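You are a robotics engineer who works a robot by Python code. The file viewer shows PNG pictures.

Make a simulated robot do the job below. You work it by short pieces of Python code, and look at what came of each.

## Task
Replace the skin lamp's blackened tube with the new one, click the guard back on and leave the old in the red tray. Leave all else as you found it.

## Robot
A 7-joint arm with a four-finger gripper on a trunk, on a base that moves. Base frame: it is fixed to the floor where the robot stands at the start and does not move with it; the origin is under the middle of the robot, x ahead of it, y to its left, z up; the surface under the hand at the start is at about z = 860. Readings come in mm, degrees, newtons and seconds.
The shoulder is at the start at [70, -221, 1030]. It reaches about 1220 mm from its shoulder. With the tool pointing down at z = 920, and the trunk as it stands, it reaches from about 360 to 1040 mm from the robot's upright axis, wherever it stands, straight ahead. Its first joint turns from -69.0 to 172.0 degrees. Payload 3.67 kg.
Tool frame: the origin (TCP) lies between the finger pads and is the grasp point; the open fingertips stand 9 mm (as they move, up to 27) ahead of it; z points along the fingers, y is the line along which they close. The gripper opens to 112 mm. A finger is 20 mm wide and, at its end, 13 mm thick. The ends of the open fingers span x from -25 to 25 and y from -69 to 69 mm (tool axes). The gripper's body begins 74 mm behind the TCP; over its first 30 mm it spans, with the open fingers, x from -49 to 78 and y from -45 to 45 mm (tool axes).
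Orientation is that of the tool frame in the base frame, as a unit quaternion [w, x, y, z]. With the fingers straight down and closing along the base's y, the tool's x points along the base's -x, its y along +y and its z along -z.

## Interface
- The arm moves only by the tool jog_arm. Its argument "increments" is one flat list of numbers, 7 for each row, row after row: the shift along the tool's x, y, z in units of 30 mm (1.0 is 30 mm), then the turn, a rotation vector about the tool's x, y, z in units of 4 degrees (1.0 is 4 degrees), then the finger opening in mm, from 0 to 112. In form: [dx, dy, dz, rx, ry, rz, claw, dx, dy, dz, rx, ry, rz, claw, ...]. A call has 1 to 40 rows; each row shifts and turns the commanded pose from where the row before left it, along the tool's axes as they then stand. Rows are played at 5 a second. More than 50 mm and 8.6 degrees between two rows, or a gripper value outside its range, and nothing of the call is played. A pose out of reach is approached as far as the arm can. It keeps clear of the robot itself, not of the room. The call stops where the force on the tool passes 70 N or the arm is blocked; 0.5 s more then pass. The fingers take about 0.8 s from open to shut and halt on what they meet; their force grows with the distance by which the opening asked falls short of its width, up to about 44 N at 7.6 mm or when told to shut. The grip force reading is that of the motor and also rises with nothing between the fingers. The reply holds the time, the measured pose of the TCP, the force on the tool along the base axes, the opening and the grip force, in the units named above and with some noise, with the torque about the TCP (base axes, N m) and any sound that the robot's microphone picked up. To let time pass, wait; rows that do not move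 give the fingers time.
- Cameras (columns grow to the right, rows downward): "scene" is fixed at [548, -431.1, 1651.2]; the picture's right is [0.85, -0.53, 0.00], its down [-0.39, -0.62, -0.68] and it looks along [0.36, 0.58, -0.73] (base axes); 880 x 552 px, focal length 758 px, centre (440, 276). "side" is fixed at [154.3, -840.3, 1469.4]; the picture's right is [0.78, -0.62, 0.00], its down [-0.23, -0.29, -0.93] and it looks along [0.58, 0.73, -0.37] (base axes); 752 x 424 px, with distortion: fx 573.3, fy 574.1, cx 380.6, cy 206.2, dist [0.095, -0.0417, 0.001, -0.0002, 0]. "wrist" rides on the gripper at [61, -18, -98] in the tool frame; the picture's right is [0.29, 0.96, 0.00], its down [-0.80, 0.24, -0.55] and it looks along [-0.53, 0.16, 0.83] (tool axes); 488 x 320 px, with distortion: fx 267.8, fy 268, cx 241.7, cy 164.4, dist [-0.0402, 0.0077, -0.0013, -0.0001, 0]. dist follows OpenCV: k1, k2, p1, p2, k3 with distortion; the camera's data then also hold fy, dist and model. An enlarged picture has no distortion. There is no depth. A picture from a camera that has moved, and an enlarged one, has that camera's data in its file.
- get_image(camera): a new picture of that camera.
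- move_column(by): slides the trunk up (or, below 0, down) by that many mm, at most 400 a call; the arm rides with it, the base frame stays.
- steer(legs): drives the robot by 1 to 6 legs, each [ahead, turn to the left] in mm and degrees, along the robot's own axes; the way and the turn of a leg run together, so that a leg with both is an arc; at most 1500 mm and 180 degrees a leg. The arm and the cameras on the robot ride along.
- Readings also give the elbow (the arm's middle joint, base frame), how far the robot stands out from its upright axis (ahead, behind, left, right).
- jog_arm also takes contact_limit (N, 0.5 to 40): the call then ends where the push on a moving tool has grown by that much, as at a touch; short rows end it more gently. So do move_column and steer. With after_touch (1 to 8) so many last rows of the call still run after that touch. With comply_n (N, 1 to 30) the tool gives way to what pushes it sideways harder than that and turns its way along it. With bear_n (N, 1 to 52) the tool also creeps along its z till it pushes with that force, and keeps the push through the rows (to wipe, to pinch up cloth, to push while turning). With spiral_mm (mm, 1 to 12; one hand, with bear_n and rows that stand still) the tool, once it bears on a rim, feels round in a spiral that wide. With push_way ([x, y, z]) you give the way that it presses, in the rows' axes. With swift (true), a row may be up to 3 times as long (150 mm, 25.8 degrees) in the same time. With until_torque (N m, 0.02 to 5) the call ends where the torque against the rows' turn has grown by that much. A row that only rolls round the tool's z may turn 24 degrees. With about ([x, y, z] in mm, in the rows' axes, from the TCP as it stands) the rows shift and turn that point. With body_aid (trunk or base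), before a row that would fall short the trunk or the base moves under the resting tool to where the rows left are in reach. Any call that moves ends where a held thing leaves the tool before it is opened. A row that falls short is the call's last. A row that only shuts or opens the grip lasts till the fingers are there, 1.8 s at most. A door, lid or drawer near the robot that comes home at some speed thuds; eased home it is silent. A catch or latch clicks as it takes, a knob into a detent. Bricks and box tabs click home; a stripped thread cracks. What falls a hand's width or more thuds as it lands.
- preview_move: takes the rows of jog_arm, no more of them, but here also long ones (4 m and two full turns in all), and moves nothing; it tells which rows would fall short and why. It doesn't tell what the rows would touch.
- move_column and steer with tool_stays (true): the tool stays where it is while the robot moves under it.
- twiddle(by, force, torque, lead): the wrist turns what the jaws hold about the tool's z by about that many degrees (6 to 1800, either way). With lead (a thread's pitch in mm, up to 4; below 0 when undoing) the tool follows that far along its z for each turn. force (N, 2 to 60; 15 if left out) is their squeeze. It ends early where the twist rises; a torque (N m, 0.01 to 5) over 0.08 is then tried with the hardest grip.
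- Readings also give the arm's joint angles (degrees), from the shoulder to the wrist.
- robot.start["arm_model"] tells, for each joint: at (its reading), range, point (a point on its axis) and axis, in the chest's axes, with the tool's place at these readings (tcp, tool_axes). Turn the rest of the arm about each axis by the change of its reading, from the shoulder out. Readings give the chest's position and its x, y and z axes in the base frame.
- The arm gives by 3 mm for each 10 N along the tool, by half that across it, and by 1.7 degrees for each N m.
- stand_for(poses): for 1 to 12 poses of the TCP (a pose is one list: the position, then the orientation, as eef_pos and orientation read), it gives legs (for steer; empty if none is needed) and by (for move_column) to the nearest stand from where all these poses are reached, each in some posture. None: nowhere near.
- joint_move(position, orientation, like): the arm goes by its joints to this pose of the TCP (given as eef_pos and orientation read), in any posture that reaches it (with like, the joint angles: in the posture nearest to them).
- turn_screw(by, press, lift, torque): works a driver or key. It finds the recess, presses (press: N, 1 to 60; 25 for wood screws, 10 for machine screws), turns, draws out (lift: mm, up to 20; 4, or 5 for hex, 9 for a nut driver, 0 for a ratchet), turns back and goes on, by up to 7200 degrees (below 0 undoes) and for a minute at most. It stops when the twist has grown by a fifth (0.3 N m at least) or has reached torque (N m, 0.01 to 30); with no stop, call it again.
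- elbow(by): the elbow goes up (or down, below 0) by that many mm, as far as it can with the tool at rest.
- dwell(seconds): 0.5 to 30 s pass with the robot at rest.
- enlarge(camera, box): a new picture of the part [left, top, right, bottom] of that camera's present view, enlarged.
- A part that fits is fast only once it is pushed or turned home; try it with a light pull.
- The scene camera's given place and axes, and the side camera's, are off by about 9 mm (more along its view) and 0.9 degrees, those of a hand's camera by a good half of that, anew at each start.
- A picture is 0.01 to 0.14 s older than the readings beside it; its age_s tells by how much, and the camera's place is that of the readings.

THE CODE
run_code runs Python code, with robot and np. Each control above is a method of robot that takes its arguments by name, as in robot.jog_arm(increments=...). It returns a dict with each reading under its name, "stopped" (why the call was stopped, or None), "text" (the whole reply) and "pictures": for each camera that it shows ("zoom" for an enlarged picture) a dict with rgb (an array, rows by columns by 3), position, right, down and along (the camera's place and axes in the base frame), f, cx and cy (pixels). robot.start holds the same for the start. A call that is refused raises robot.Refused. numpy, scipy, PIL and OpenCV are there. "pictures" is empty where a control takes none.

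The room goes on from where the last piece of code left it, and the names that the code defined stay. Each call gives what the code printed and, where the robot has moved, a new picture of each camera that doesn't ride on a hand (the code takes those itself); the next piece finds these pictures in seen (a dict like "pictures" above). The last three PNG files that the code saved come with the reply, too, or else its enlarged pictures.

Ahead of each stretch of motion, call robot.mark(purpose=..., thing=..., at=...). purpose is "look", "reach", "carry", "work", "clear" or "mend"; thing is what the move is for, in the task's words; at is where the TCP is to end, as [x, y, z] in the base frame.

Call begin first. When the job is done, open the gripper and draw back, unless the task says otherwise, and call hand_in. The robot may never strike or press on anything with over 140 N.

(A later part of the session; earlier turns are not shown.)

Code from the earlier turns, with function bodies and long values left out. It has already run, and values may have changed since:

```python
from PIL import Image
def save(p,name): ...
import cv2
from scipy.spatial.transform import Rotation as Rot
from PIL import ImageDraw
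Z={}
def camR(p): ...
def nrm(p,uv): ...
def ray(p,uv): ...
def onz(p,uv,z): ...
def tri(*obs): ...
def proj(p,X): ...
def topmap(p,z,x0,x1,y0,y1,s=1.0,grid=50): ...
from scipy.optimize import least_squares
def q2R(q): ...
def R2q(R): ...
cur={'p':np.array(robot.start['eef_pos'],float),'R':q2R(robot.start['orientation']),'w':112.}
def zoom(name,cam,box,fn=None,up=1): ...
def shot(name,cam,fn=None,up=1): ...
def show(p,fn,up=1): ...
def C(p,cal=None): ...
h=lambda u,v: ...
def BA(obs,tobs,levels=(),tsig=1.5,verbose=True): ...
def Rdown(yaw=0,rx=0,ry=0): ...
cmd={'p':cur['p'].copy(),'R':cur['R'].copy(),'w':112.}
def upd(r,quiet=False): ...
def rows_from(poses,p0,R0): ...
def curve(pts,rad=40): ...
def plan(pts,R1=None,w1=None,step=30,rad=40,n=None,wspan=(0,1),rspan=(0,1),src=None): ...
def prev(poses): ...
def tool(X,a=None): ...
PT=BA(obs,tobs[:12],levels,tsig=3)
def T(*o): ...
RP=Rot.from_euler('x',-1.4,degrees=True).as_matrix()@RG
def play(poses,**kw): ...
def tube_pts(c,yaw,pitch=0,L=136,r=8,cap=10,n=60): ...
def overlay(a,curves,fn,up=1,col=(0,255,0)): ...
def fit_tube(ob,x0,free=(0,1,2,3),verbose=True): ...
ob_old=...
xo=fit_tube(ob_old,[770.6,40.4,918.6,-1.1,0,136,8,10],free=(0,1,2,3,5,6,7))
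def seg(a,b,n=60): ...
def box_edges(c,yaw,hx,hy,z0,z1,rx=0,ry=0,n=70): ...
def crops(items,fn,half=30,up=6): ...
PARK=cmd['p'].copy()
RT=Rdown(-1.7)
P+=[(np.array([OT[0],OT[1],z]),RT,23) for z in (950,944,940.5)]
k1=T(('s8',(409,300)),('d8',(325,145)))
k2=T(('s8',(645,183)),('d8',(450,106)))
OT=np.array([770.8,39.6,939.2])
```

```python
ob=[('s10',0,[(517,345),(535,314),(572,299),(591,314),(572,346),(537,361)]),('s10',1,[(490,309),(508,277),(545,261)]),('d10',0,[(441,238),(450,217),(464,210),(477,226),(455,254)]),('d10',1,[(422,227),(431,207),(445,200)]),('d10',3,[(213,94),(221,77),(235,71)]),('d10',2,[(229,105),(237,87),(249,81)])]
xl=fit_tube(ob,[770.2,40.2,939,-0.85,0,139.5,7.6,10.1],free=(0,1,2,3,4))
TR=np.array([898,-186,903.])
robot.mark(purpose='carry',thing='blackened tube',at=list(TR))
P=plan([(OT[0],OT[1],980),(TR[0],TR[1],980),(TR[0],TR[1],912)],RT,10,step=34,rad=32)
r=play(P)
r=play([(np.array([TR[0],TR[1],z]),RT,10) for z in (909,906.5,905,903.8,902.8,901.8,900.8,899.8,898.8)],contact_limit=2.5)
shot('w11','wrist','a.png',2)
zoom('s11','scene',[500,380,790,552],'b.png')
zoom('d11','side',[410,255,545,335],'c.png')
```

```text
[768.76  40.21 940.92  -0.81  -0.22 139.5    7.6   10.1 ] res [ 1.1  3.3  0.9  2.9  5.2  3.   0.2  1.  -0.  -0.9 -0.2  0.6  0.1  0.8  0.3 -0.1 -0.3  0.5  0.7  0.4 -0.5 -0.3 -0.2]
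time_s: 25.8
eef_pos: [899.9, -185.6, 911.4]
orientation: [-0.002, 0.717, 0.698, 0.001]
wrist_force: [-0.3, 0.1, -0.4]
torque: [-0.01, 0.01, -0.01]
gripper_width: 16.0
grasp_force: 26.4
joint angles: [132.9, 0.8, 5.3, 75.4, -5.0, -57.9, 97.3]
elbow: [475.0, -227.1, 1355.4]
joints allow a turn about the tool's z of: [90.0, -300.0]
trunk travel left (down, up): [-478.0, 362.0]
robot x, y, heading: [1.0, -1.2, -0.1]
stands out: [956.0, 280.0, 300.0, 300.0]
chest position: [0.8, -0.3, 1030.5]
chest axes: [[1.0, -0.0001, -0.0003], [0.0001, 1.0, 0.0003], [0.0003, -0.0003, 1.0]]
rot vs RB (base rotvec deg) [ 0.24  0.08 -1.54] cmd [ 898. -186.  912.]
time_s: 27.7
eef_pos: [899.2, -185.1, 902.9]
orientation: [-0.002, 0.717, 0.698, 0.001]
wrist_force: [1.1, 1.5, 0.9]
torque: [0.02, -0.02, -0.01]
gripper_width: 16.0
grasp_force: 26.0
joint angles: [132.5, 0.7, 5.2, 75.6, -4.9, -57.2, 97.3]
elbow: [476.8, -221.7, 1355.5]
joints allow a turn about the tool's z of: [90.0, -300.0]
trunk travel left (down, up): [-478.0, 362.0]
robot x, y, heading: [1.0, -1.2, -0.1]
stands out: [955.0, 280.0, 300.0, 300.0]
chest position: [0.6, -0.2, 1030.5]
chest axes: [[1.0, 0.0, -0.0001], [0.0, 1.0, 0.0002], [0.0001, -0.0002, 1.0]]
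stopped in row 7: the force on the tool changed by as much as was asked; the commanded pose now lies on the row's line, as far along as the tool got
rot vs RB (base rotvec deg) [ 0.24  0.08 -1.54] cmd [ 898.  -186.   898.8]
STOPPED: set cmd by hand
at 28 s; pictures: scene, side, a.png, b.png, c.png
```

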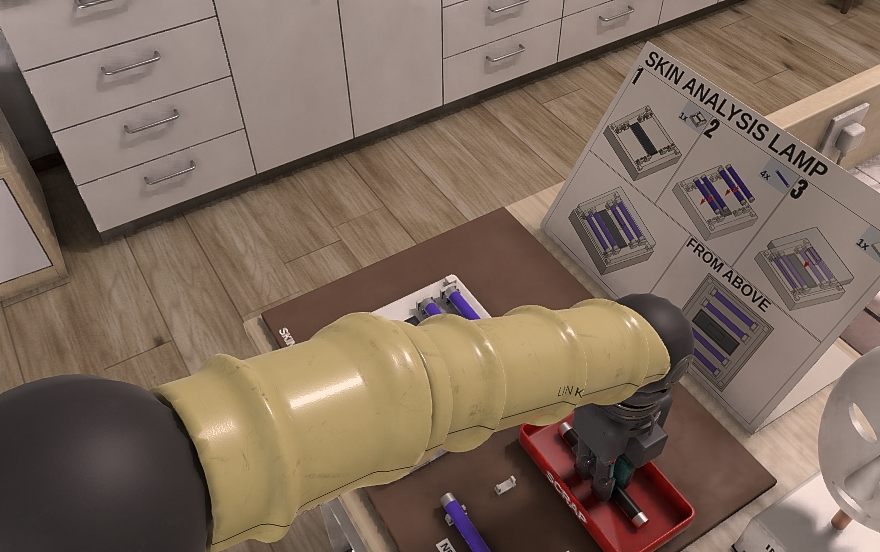

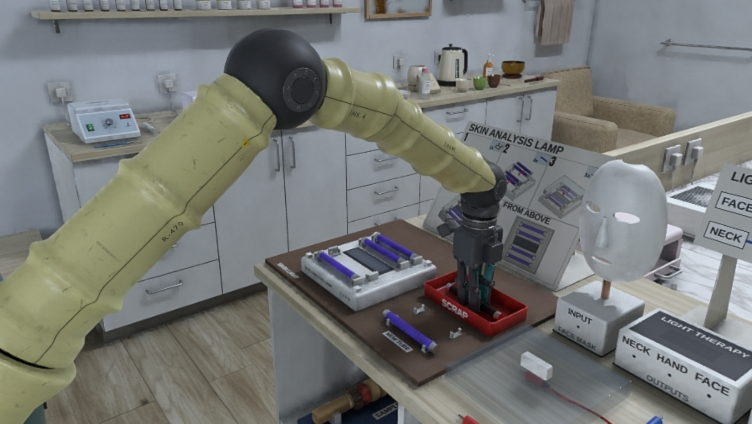

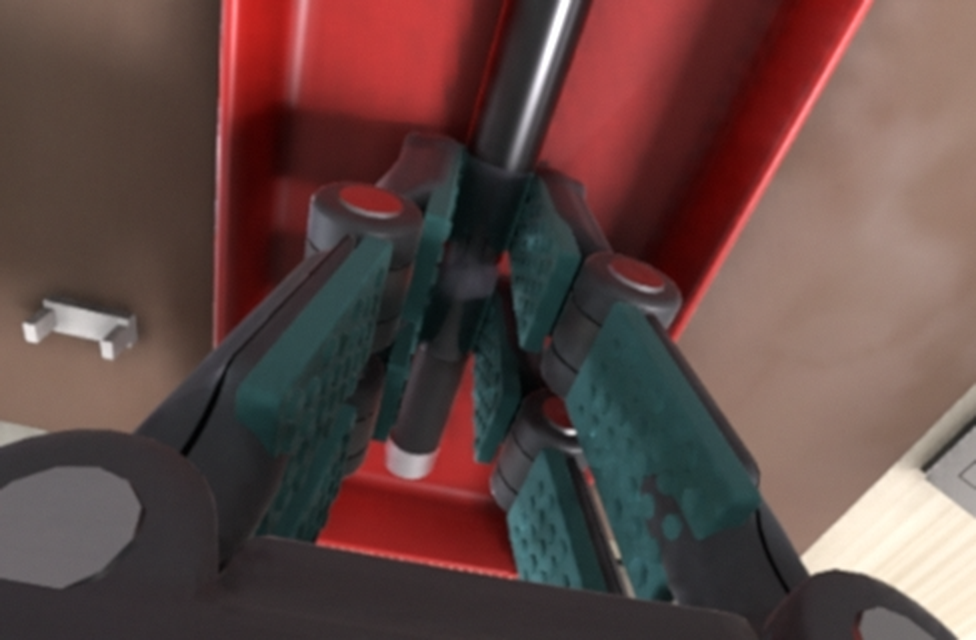

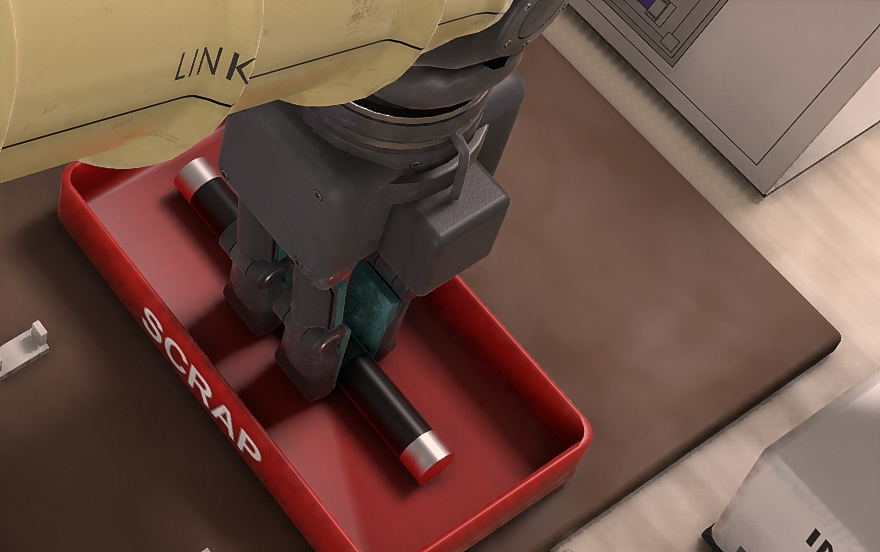

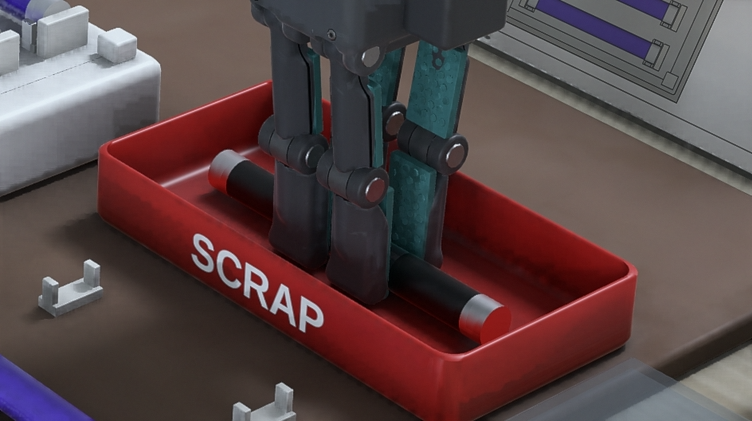

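```python
cmd['p']=np.array([898,-186,902.4])
robot.mark(purpose='clear',thing='blackened tube',at=[898,-186,945])
r=play([(cmd['p'].copy(),RT,28)])
NT=np.array([736.9,-184.0,904.2])
robot.mark(purpose='reach',thing='new tube',at=list(NT))
P=plan([(898,-186,960),(NT[0],NT[1],960),(NT[0],NT[1],NT[2])],RT,30,step=28,rad=28)
r=play(P)
shot('w12','wrist','a.png',2)
zoom('s12','scene',[410,460,557,552],'b.png')
zoom('d12','side',[350,290,475,361],'c.png')
```

```text
time_s: 28.2
eef_pos: [898.8, -184.4, 903.2]
orientation: [-0.002, 0.717, 0.698, 0.001]
wrist_force: [-1.3, -0.3, 0.5]
mean force: [0.12, 0.24, 0.64]
torque: [-0.01, -0.03, 0.01]
gripper_width: 27.4
grasp_force: 0.0
joint angles: [132.6, 0.7, 5.2, 75.8, -4.9, -57.1, 97.3]
elbow: [476.5, -222.0, 1354.0]
joints allow a turn about the tool's z of: [90.0, -300.0]
trunk travel left (down, up): [-478.0, 362.0]
robot x, y, heading: [1.0, -1.2, -0.1]
stands out: [955.0, 280.0, 300.0, 300.0]
chest position: [0.7, -0.3, 1030.5]
chest axes: [[1.0, 0.0, -0.0002], [0.0, 1.0, 0.0003], [0.0002, -0.0003, 1.0]]
rot vs RB (base rotvec deg) [ 0.24  0.08 -1.54] cmd [ 898.  -186.   902.4]
time_s: 31.2
eef_pos: [736.4, -180.5, 904.8]
orientation: [-0.001, 0.717, 0.697, 0.001]
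wrist_force: [-0.5, -0.1, -0.2]
torque: [0.01, -0.06, 0.0]
gripper_width: 30.7
grasp_force: 0.0
joint angles: [147.4, 0.8, 5.1, 104.0, -4.6, -43.5, 98.9]
elbow: [379.4, -223.9, 1448.8]
joints allow a turn about the tool's z of: [70.0, -320.0]
trunk travel left (down, up): [-478.0, 362.0]
robot x, y, heading: [1.0, -1.2, -0.1]
stands out: [796.0, 280.0, 300.0, 300.0]
chest position: [0.6, -0.3, 1030.8]
chest axes: [[1.0, -0.0001, -0.0001], [0.0001, 1.0, 0.0002], [0.0001, -0.0002, 1.0]]
rot vs RB (base rotvec deg) [ 0.16  0.   -1.62] cmd [ 736.9 -184.   904.2]
at 31 s; pictures: scene, side, a.png, b.png, c.png
```

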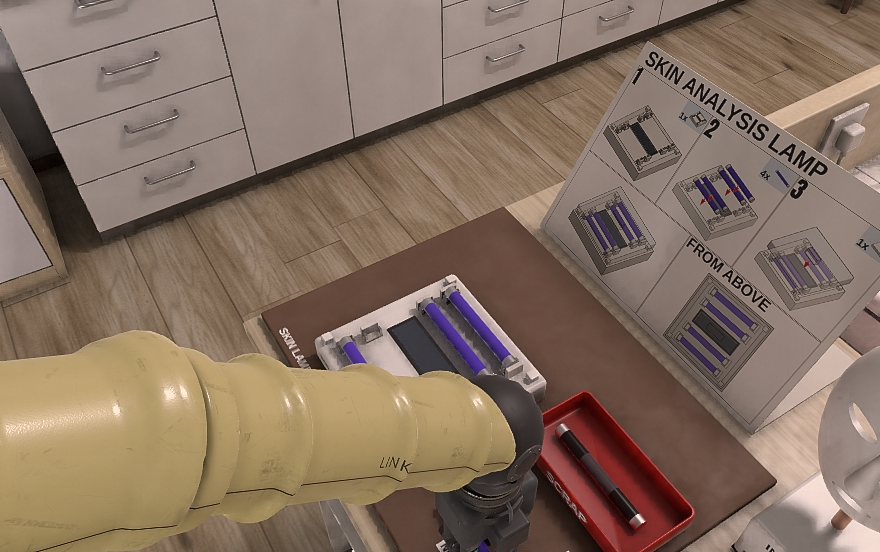

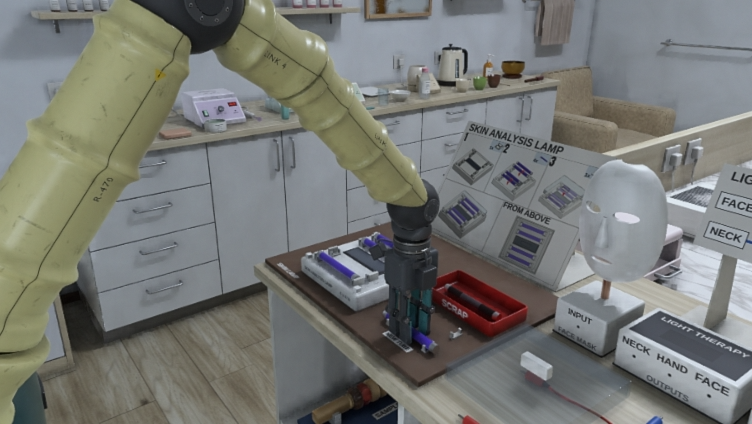

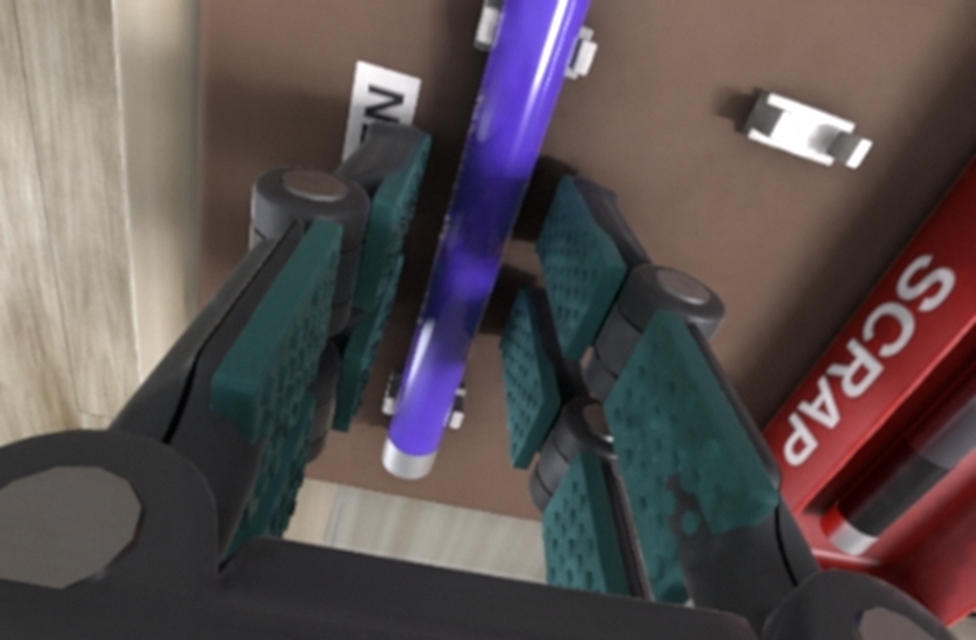

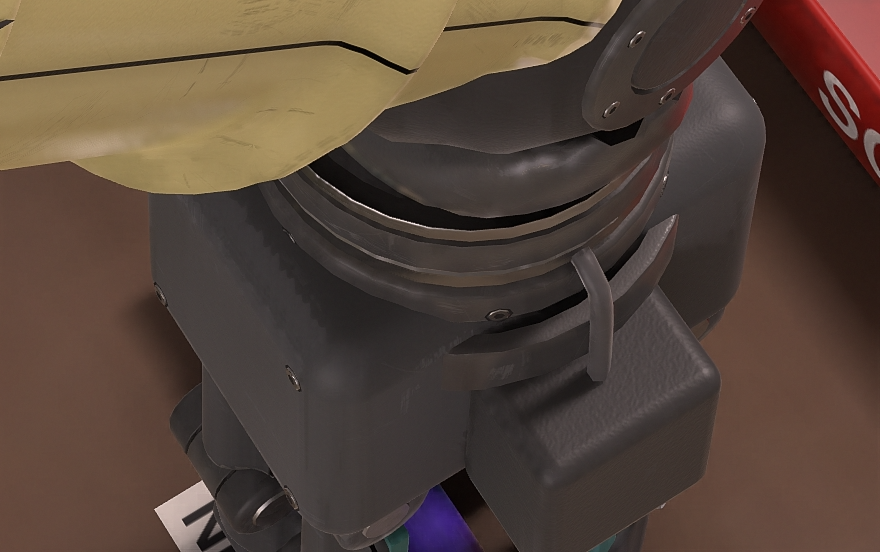

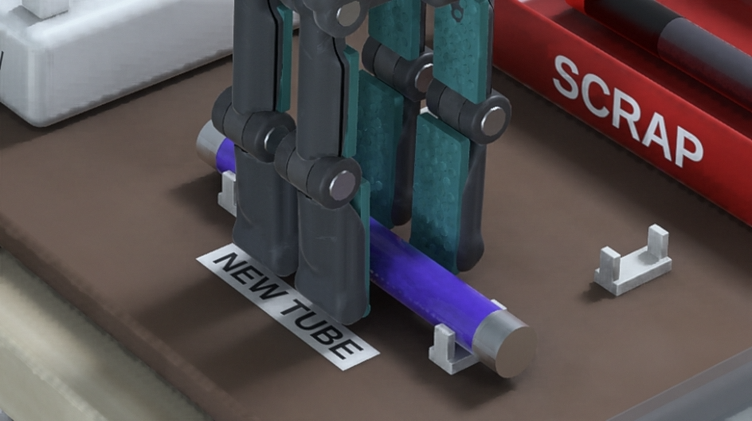

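```python
r=play([(NT,RT,19),(NT,RT,9),(NT,RT,9)])
if 12<cur['w']<18:
    robot.mark(purpose='carry',thing='new tube',at=[770.8,39.6,940])
    P=plan([(NT[0],NT[1],985),(OT[0],OT[1],985),(OT[0],OT[1],956)],RT,9,step=28,rad=26)
    print(np.array([p[0] for p in P]))
    r=play(P)
shot('w13','wrist','a.png',2); zoom('w13a','wrist',[170,160,260,250])
zoom('s13','scene',[335,345,482,437],'b.png')
zoom('d13','side',[295,225,420,296],'c.png')
```

```text
time_s: 32.3
eef_pos: [736.8, -180.3, 904.4]
orientation: [0.0, 0.716, 0.698, 0.001]
wrist_force: [-1.0, -0.2, 0.3]
mean force: [0.25, -0.3, 0.14]
torque: [0.0, 0.0, 0.0]
gripper_width: 15.7
grasp_force: 29.8
joint angles: [147.3, 0.7, 5.1, 104.0, -4.6, -43.4, 98.9]
elbow: [380.0, -224.5, 1448.6]
joints allow a turn about the tool's z of: [70.0, -320.0]
trunk travel left (down, up): [-478.0, 362.0]
robot x, y, heading: [1.0, -1.2, -0.1]
stands out: [797.0, 280.0, 300.0, 300.0]
chest position: [0.7, -0.3, 1030.8]
chest axes: [[1.0, 0.0, -0.0002], [0.0, 1.0, 0.0003], [0.0002, -0.0003, 1.0]]
rot vs RB (base rotvec deg) [ 0.08 -0.08 -1.46] cmd [ 736.9 -184.   904.2]
[[ 736.9  -184.    912.99]
 [ 736.9  -184.    930.56]
 [ 736.9  -184.    956.92]
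 [ 738.24 -175.16  980.54]
 [ 742.06 -149.93  985.  ]
 [ 746.02 -123.87  985.  ]
 [ 749.97  -97.81  985.  ]
 [ 753.92  -71.74  985.  ]
 [ 757.87  -45.68  985.  ]
 [ 761.82  -19.62  985.  ]
 [ 765.77    6.45  985.  ]
 [ 769.57   31.48  979.98]
 [ 770.74   39.23  964.77]
 [ 770.8    39.6   956.  ]]
time_s: 35.5
eef_pos: [770.4, 41.6, 957.3]
orientation: [-0.001, 0.717, 0.697, 0.001]
wrist_force: [-0.2, -0.5, -0.8]
torque: [0.02, 0.0, 0.03]
gripper_width: 15.7
grasp_force: 30.5
joint angles: [146.1, -13.7, 15.0, 89.5, 3.4, -54.3, 109.7]
elbow: [378.7, -87.2, 1428.3]
joints allow a turn about the tool's z of: [0.0, -330.0]
trunk travel left (down, up): [-478.0, 362.0]
robot x, y, heading: [1.0, -1.2, -0.1]
stands out: [835.0, 280.0, 300.0, 303.0]
chest position: [0.7, -0.2, 1030.3]
chest axes: [[1.0, 0.0, -0.0003], [0.0, 1.0, 0.0001], [0.0003, -0.0001, 1.0]]
rot vs RB (base rotvec deg) [ 0.16  0.   -1.62] cmd [770.8  39.6 956. ]
at 36 s; pictures: scene, side, a.png, b.png, c.png
```

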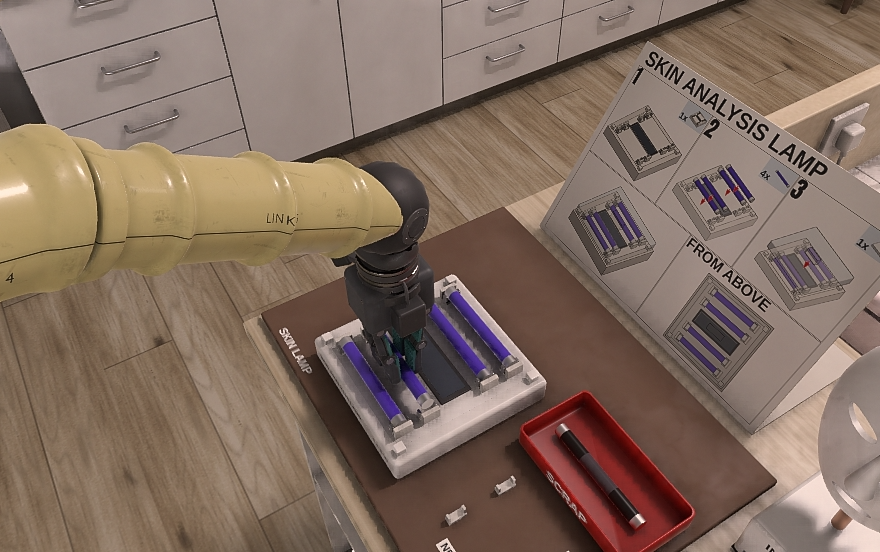

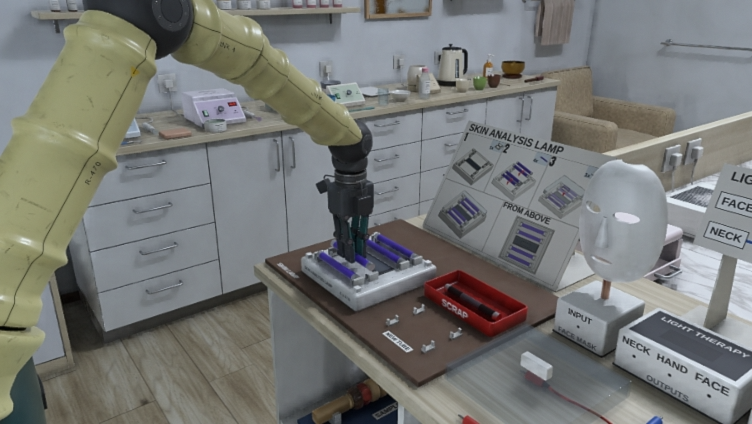

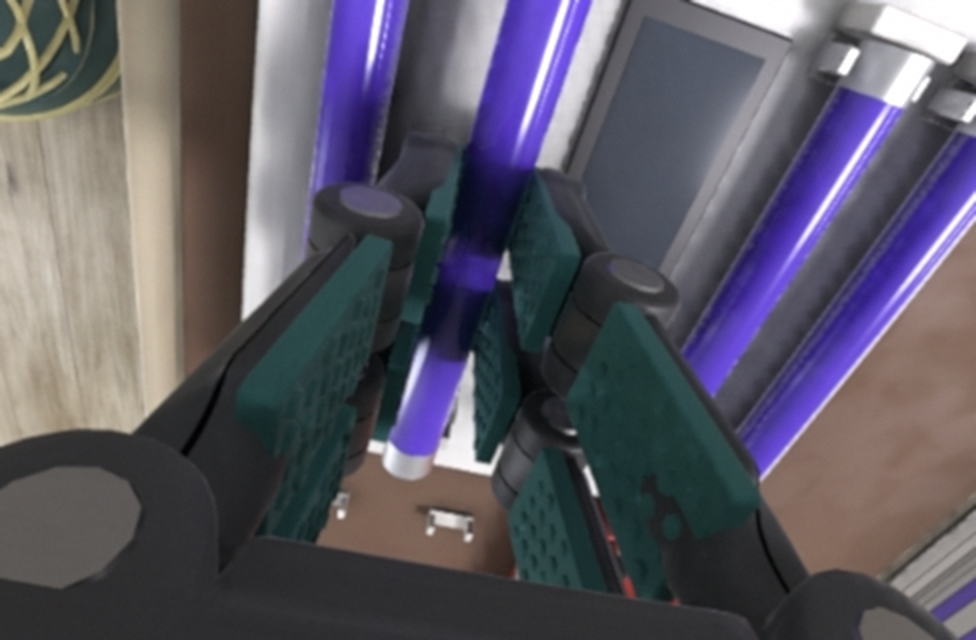

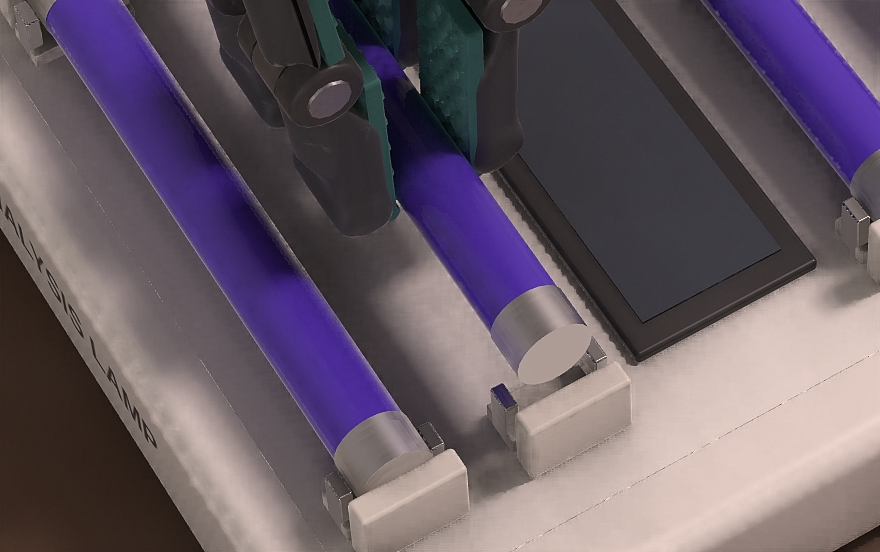

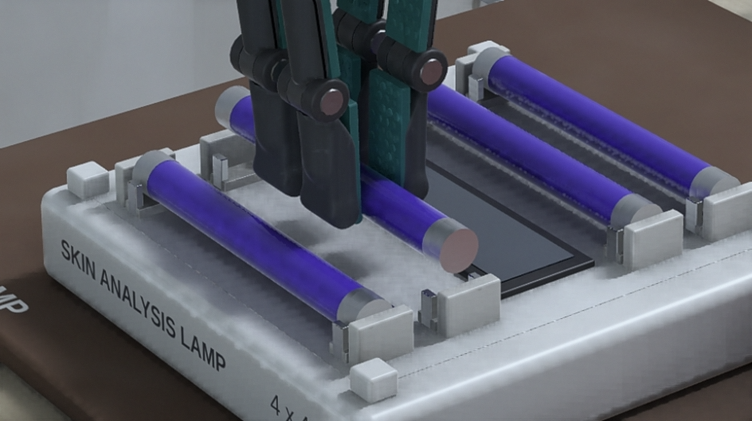

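```python
e13=T(('s13',(554.5,354)),('d13',(460,250.5))); e10=T(('s10',(553.5,330.5)),('d10',(458.7,232.5)))
print('seated end (model)',tube_pts(xo[:3],*xo[3:])[0][:-1].mean(0))
ka=T(('s13',(329,100)),('d13',(332,103)));kb=T(('s13',(522,6)),('d13',(432,72)));print('13',(ka+kb)/2)
ka=T(('s10',(332,84)),('d10',(334,90)));print('10',ka)
zoom('s13b','scene',[315,300,462,392])
E0=tube_pts(xo[:3],*xo[3:]); c0=E0[0][:-1].mean(0); c3=E0[3][:-1].mean(0)
def crops2(items,fn,half=50,up=4,nc=3):
    ims=[]
    for a,X,cv in items:
        u,v=proj(C(a),X)[0]; u,v=int(round(u)),int(round(v))
        im=Image.fromarray(Z[a]['rgb']).crop((u-half,v-half,u+half,v+half)).resize((2*half*up,)*2,Image.BICUBIC); d=ImageDraw.Draw(im)
        for c in cv:
            for pu,pv in (proj(C(a),c)-[u-half,v-half]+.5)*up: d.rectangle([pu-1,pv-1,pu,pv],fill=(0,255,0))
        d.text((3,3),f'{a} o=({u-half},{v-half})',fill=(255,255,0)); ims.append(im)
    W=2*half*up; out=Image.new('RGB',(W*nc,W*((len(ims)-1)//nc+1)))
    for i,im in enumerate(ims): out.paste(im,(W*(i%nc),W*(i//nc)))
    out.save(fn)
cN=e13+np.array([0.97,69.7,0]); E1=tube_pts(cN,-0.8,0,139.4,7.5,10.1)
crops2([('oB',c0+[0,5,0],E0),('d9',c0+[0,5,0],E0),('d9',c3-[0,5,0],E0),('s13',e13+[0,5,0],E1),('d13',e13+[0,5,0],E1),('d13',cN+[1,65,0],E1)],'a.png')
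crops2([('w9a',c0+[0,5,0],E0),('w13a',e13+[0,5,0],E1)],'b.png',half=100,up=3,nc=2)
overlay('s13b',E1,'c.png')
```

```text
[767.19 -30.88 935.03] tool [-72.6   -1.16  22.07] [0.1, 0.1]
[767.69 -29.74 941.11] tool [-71.44  -0.69  15.99] [0.0, 0.0]
seated end (model) [769.21 -29.46 919.11]
[747.44  13.69 978.35] tool [-28.48 -22.17 -21.13] [0.1, 0.1]
[788.21  12.43 978.71] tool [-28.6   18.63 -21.49] [0.1, 0.1]
13 [767.82  13.06 978.53]
[748.21  13.45 983.01] tool [-28.69 -21.38 -25.79] [0.1, 0.1]
10 [748.21  13.45 983.01]
at 36 s; pictures: a.png, b.png, c.png
```

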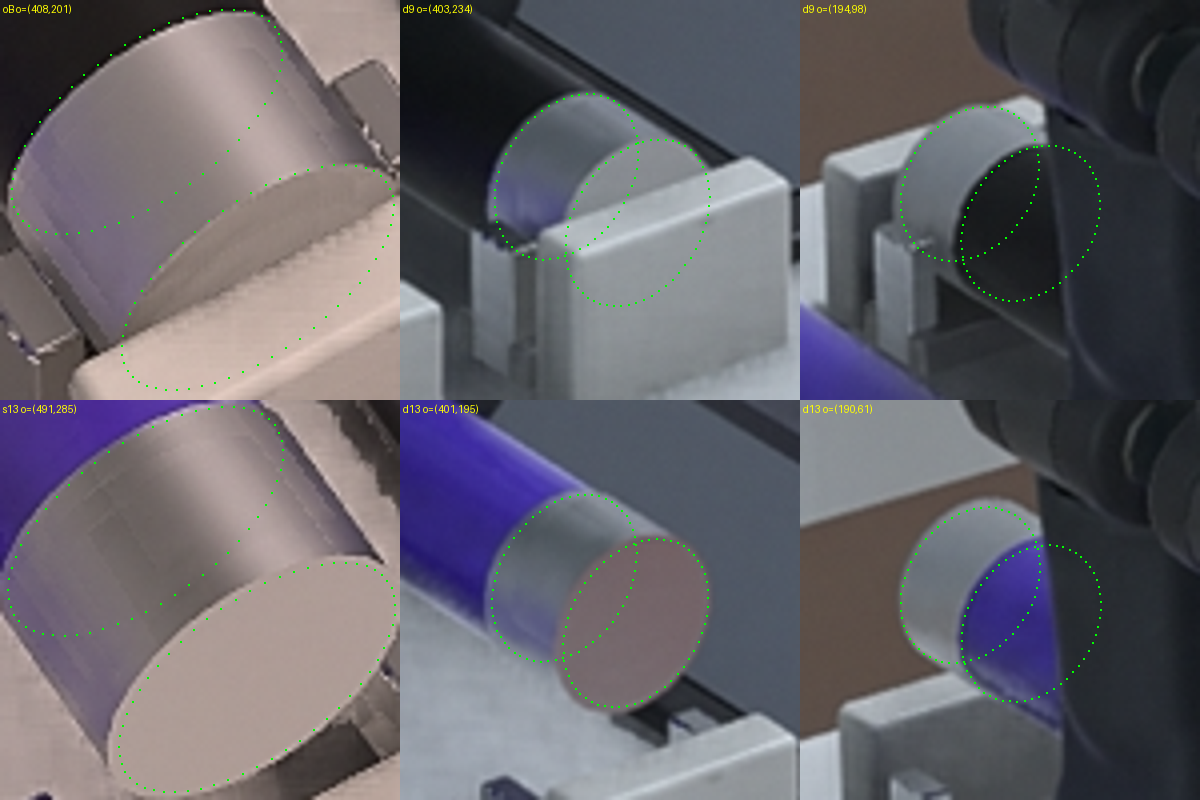

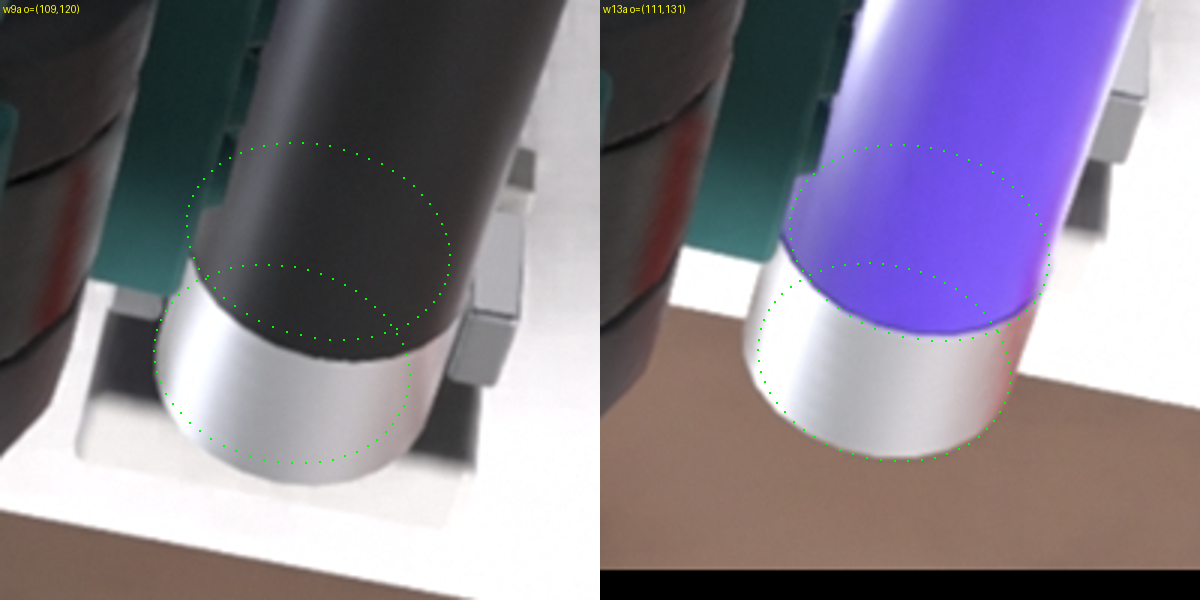

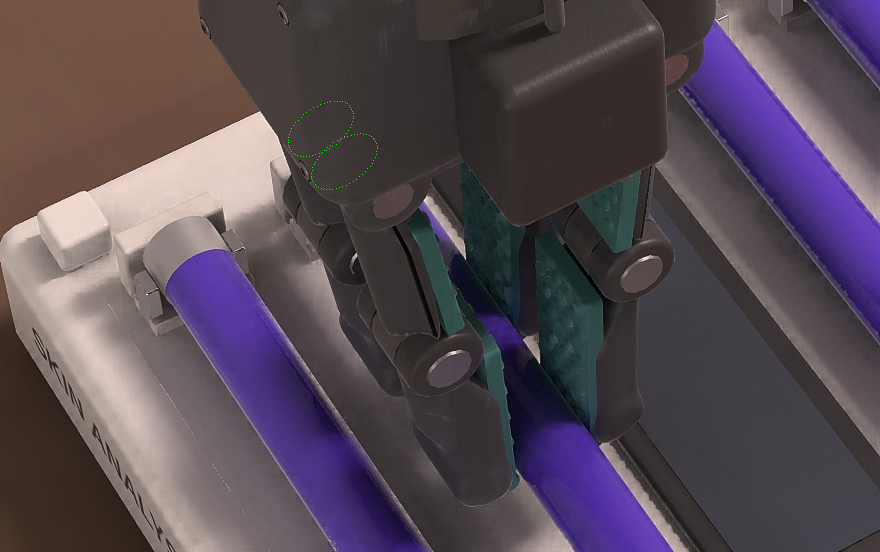

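```python
xo8=fit_tube(ob_old,[770.3,40.2,918.6,-0.85,0,139.4,7.95,10.1],free=(0,1,2,3,5))
print('seated end',tube_pts(xo8[:3],*xo8[3:])[0][:-1].mean(0))
feat={'wi_m':onz(C('oA'),(522,178),909.5),'wi_p':onz(C('oA'),(654,115),909.5),'wo_p':onz(C('oA'),(659,93),909.3),'cr1':PT['cr1'],'cr2':PT['cr2']}
crops2([(a,feat[k],[feat[k][None]]) for a in ('w9','w10','w13') for k in feat],'a.png',half=12,up=10,nc=5)
K=np.array([749.5,13.5,961])
crops2([('s9',K,[K[None]]),('d9',K,[K[None]]),('s9',K+[41,-1,0],[K[None]+[41,-1,0]]),('d9',K+[41,-1,0],[K[None]+[41,-1,0]])]+[(a,X,[X[None]]) for X in (np.array([747.44,13.69,978.35]),np.array([788.21,12.43,978.71])) for a in ('s13b','d13')],'b.png',half=30,up=5,nc=4)
```

```text
[770.37  40.21 918.54  -0.96   0.   139.29   7.95  10.1 ] res [-0.5  0.3 -0.1 -0.4 -0.2 -0.7 -2.2 -0.4 -0.8 -0.2  0.   0.5  0.7  0.6 -0.4  0.   0.4  0.1  2.1  1.4  0.9  1.7  1.1]
seated end [769.21 -29.43 918.54]
at 36 s; pictures: a.png, b.png
```

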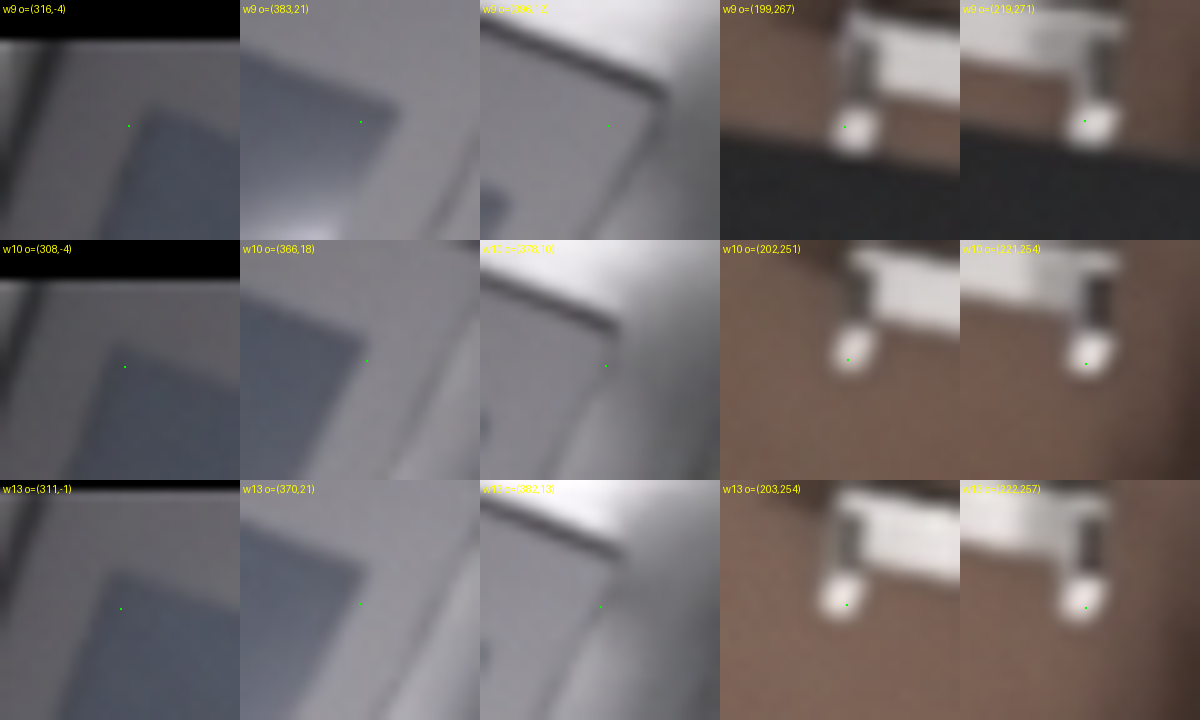

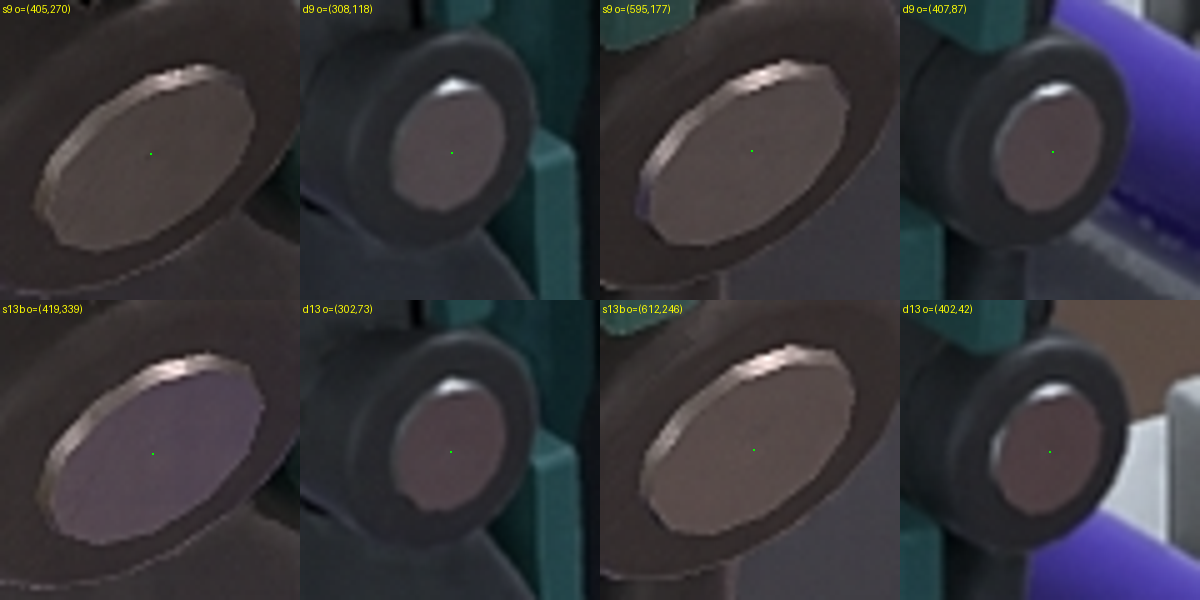

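```python
g=lambda o,u,v,up:(o[0]+u/up-.5,o[1]+v/up-.5)
a9=T(('s9',g((405,270),150,164,5)),('d9',g((308,118),150,148,5)));b9=T(('s9',g((595,177),148,159,5)),('d9',g((407,87),151,150,5)))
a13=T(('s13b',g((419,339),158,156,5)),('d13',g((302,73),152,148,5)));b13=T(('s13b',g((612,246),152,148,5)),('d13',g((402,42),150,153,5)))
print('knuckle shift',(a13+b13-a9-b9)/2)
wob={'w9':[g((316,-4),146,101,10),g((383,21),163,104,10),g((396,12),183,100,10),g((199,267),135,130,10),g((219,271),133,124,10)],
'w10':[g((308,-4),112,103,10),g((366,18),130,100,10),g((378,10),135,95,10),g((202,251),134,110,10),g((221,254),130,114,10)],
'w13':[g((311,-1),112,88,10),g((370,21),129,86,10),g((382,13),138,82,10),g((203,254),121,117,10),g((222,257),121,118,10)]}
def wshift(a,Xs,uvs):
    c=C(a)
    def f(x):
        q=dict(c); q['position']=c['position']+x; return (proj(q,np.array(Xs))-np.array(uvs)).ravel()
    s=least_squares(f,np.zeros(3)); return Z[a]['tp']+s.x,f(s.x).round(1)
for a in wob: print(a,Z[a]['tp'],*wshift(a,list(feat.values()),wob[a]))
# stop geometry
print(T(('s13',(517,413)),('d13',(437,291))),T(('s13',(615,361)),('d13',(490,273))))
print('far stop top',onz(C('oA'),(343,181),921.5),onz(C('oA'),(437,135),921.5),'near',onz(C('s13'),(517,413),921.5),onz(C('s13'),(615,361),921.5))
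```

```text
[748.88  12.68 961.88] tool [-29.51 -20.7   -4.67] [0.1, 0.1]
[789.92  11.95 961.56] tool [-29.07  20.35  -4.35] [0.0, 0.0]
[747.35  13.32 978.81] tool [-28.86 -22.24 -21.59] [0.1, 0.1]
[788.26  12.63 978.57] tool [-28.39  18.67 -21.35] [0.0, 0.0]
knuckle shift [-1.59  0.66 16.97]
w9 [771.9  41.  939. ] [771.46  39.77 937.63] [ 1.5 -0.2 -0.2 -0.4 -1.1  0.3 -0.4  0.3 -0.   0.4]
w10 [772.1  42.3 961.5] [772.45  41.25 961.91] [ 1.3 -0.2 -0.1 -0.4 -0.7  0.6 -0.7 -0.  -0.4  0. ]
w13 [770.4  41.6 957.3] [771.33  39.89 956.69] [ 0.9 -0.4 -0.2 -0.3 -0.8  0.3  0.   0.2  0.1  0.5]
[758.06 -30.9  922.75] tool [-72.92 -10.28  34.34] [0.3, 0.3]
[779.76 -31.34 922.62] tool [-72.75  11.42  34.47] [0.1, 0.1]
[758.06 -30.9  922.75] [779.76 -31.34 922.62]
far stop top [760.36 110.67 921.5 ] [782.52 110.68 921.5 ] near [758.69 -30.46 921.5 ] [780.24 -30.84 921.5 ]
at 36 s; pictures: none, as the robot has not moved
```

```python
shot('w14','wrist'); zoom('w14a','wrist',[170,160,260,250]); zoom('s14','scene',[335,345,482,437]); zoom('d14','side',[295,225,420,296])
print([ (a,Z[a]['age_s']) for a in ['w13','s13','d13','s13b','w14','s14','d14','w9','s9','d9']], Z['w13']['position'],Z['w14']['position'])
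def match(a,b,uv,half=20,search=12):
    A=cv2.cvtColor(Z[a]['rgb'],cv2.COLOR_RGB2GRAY);B=cv2.cvtColor(Z[b]['rgb'],cv2.COLOR_RGB2GRAY)
    p=np.array([[uv]],np.float32); q,st,er=cv2.calcOpticalFlowPyrLK(A,B,p,None,winSize=(2*half+1,)*2,maxLevel=1); return (q-p)[0,0]
print(match('s13','s14',(545,335),30),match('d13','d14',(452,243),24),match('d13','d14',(332,103),18),match('w13','w14',(382,29),10),match('w13','w14',(222,260),8))
def ell(a,uv,half,tol):
    im=cv2.GaussianBlur(Z[a]['rgb'],(0,0),0.8).astype(float); u,v=int(uv[0]),int(uv[1])
    ref=im[v-4:v+5,u-4:u+5].reshape(-1,3).mean(0); m=(np.linalg.norm(im-ref,axis=2)<tol).astype(np.uint8)
    m=cv2.morphologyEx(m,cv2.MORPH_OPEN,cv2.getStructuringElement(cv2.MORPH_ELLIPSE,(15,15)))
    n,l=cv2.connectedComponents(m); yy,xx=np.nonzero(l==l[v,u]); return (xx.mean(),yy.mean()),len(xx)
for tol in (8,11,14):
    s,ns=ell('s14',(554,354),45,tol); d,nd=ell('d14',(460,250),30,tol); print(np.array(s),ns,np.array(d),nd); T(('s14',s),('d14',d))
E1=tube_pts(e13+np.array([0.97,69.7,0]),-0.8,0,139.4,7.95,10.1);E0=tube_pts(xo8[:3],*xo8[3:])
crops2([('oB',c0+[0,5,0],E0),('d9',c0+[0,5,0],E0),('d9',c3-[0,5,0],E0),('s14',e13+[0,5,0],E1),('d14',e13+[0,5,0],E1),('d14',cN+[1,65,0],E1)],'a.png')
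```

```text
[('w13', 0.02), ('s13', 0.075), ('d13', 0.075), ('s13b', 0.075), ('w14', 0.02), ('s14', 0.075), ('d14', 0.075), ('w9', 0.044), ('s9', 0.066), ('d9', 0.067)] [ 753.6  102.4 1055.9] [ 753.6  102.4 1055.9]
[-0.   -0.01] [0.01 0.  ] [0.01 0.  ] [0.18 0.05] [-0. -0.]
[554.28 353.52] 2640 [459.44 249.6 ] 995
[767.02 -30.93 935.43] tool [-72.66  -1.33  21.66] [0.0, 0.0]
[554.27 353.48] 2665 [458.75 250.14] 1193
[767.06 -30.66 935.08] tool [-72.39  -1.29  22.01] [0.1, 0.1]
[554.29 353.47] 2691 [458.65 250.12] 1230
[767.05 -30.65 935.09] tool [-72.38  -1.31  22.  ] [0.1, 0.1]
at 36 s; pictures: a.png
```

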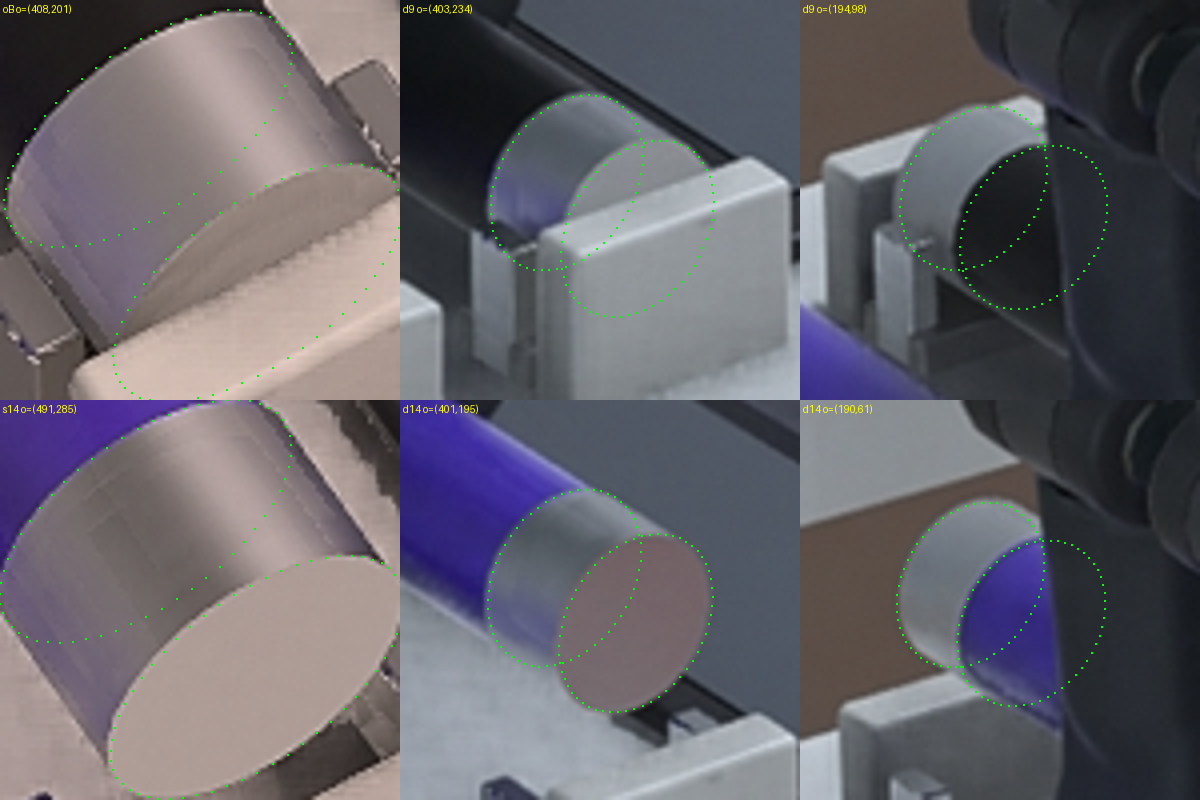

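```python
def wpose(a,Xs,uvs,rs=0.15):
    c=C(a); R=camR(c)
    def mk(x):
        q=dict(c); q['position']=c['position']+x[:3]; q['right'],q['down'],q['along']=(Rot.from_rotvec(np.radians(x[3:])).as_matrix()@R).T; return q
    s=least_squares(lambda x:np.r_[(proj(mk(x),np.array(Xs))-np.array(uvs)).ravel()/0.5,x[3:]/rs],np.zeros(6)); return mk(s.x),s.x
q9,x=wpose('w9',list(feat.values()),wob['w9']); ref=camR(q9).T@(np.array([770.3,40.2,918.6])-q9['position']); ref0=camR(q9).T@(c0-q9['position'])
for a in wob:
    q,x=wpose(a,list(feat.values()),wob[a]); print(a,Z[a]['position'],x,'mid',q['position']+camR(q)@ref,'end',q['position']+camR(q)@ref0)
print(match('w9a','w13a',(210,255),30),match('w9a','w10a',(210,255),30),Z['w9a']['f'])
```

```text
w9 [ 756.7  100.9 1039.5] [ 0.13 -0.55 -2.16 -0.23  0.07 -0.11] mid [770.3  40.2 918.6] end [769.21 -29.46 919.11]
w10 [ 754.9  101.6 1058.8] [ 0.78 -0.55 -0.13 -0.12  0.05 -0.17] mid [769.25  40.98 939.9 ] end [768.09 -28.69 940.36]
w13 [ 753.6  102.4 1055.9] [ 1.24 -1.25 -1.15 -0.16  0.03 -0.04] mid [768.7   41.19 935.96] end [767.55 -28.47 936.34]
[-0.03  3.31] [1.7  0.94] 947.8
at 36 s; pictures: none, as the robot has not moved
```

```python
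IN=np.array([772.7,40.6,0.])
robot.mark(purpose='work',thing='new tube',at=[772.7,40.6,939])
r=play([(IN+[0,0,z],RT,9) for z in (954.5,952.5,950.5,948.5,946.5,944.5,942.5,941,939.5,938.5,937.5)],contact_limit=7)
shot('w15','wrist'); zoom('w15a','wrist',[170,160,260,250],'a.png',2)
zoom('s15','scene',[335,345,482,437],'b.png')
zoom('d15','side',[295,225,420,296],'c.png')
```

```text
time_s: 37.9
eef_pos: [772.4, 42.8, 941.4]
orientation: [-0.002, 0.716, 0.698, 0.002]
wrist_force: [-3.1, -3.3, 1.7]
torque: [0.04, 0.03, 0.09]
gripper_width: 15.7
grasp_force: 29.9
joint angles: [144.2, -11.5, 17.5, 89.5, -1.1, -53.1, 112.9]
elbow: [395.9, -107.6, 1419.9]
joints allow a turn about the tool's z of: [10.0, -330.0]
trunk travel left (down, up): [-478.0, 362.0]
robot x, y, heading: [1.0, -1.2, -0.1]
stands out: [839.0, 280.0, 300.0, 301.0]
chest position: [0.3, -0.3, 1030.5]
chest axes: [[1.0, -0.0002, 0.0002], [0.0002, 1.0, 0.0003], [-0.0002, -0.0003, 1.0]]
heard: snap
rot vs RB (base rotvec deg) [ 0.32  0.   -1.46] cmd [772.7  40.6 937.5]
at 38 s; pictures: scene, side, a.png, b.png, c.png
```

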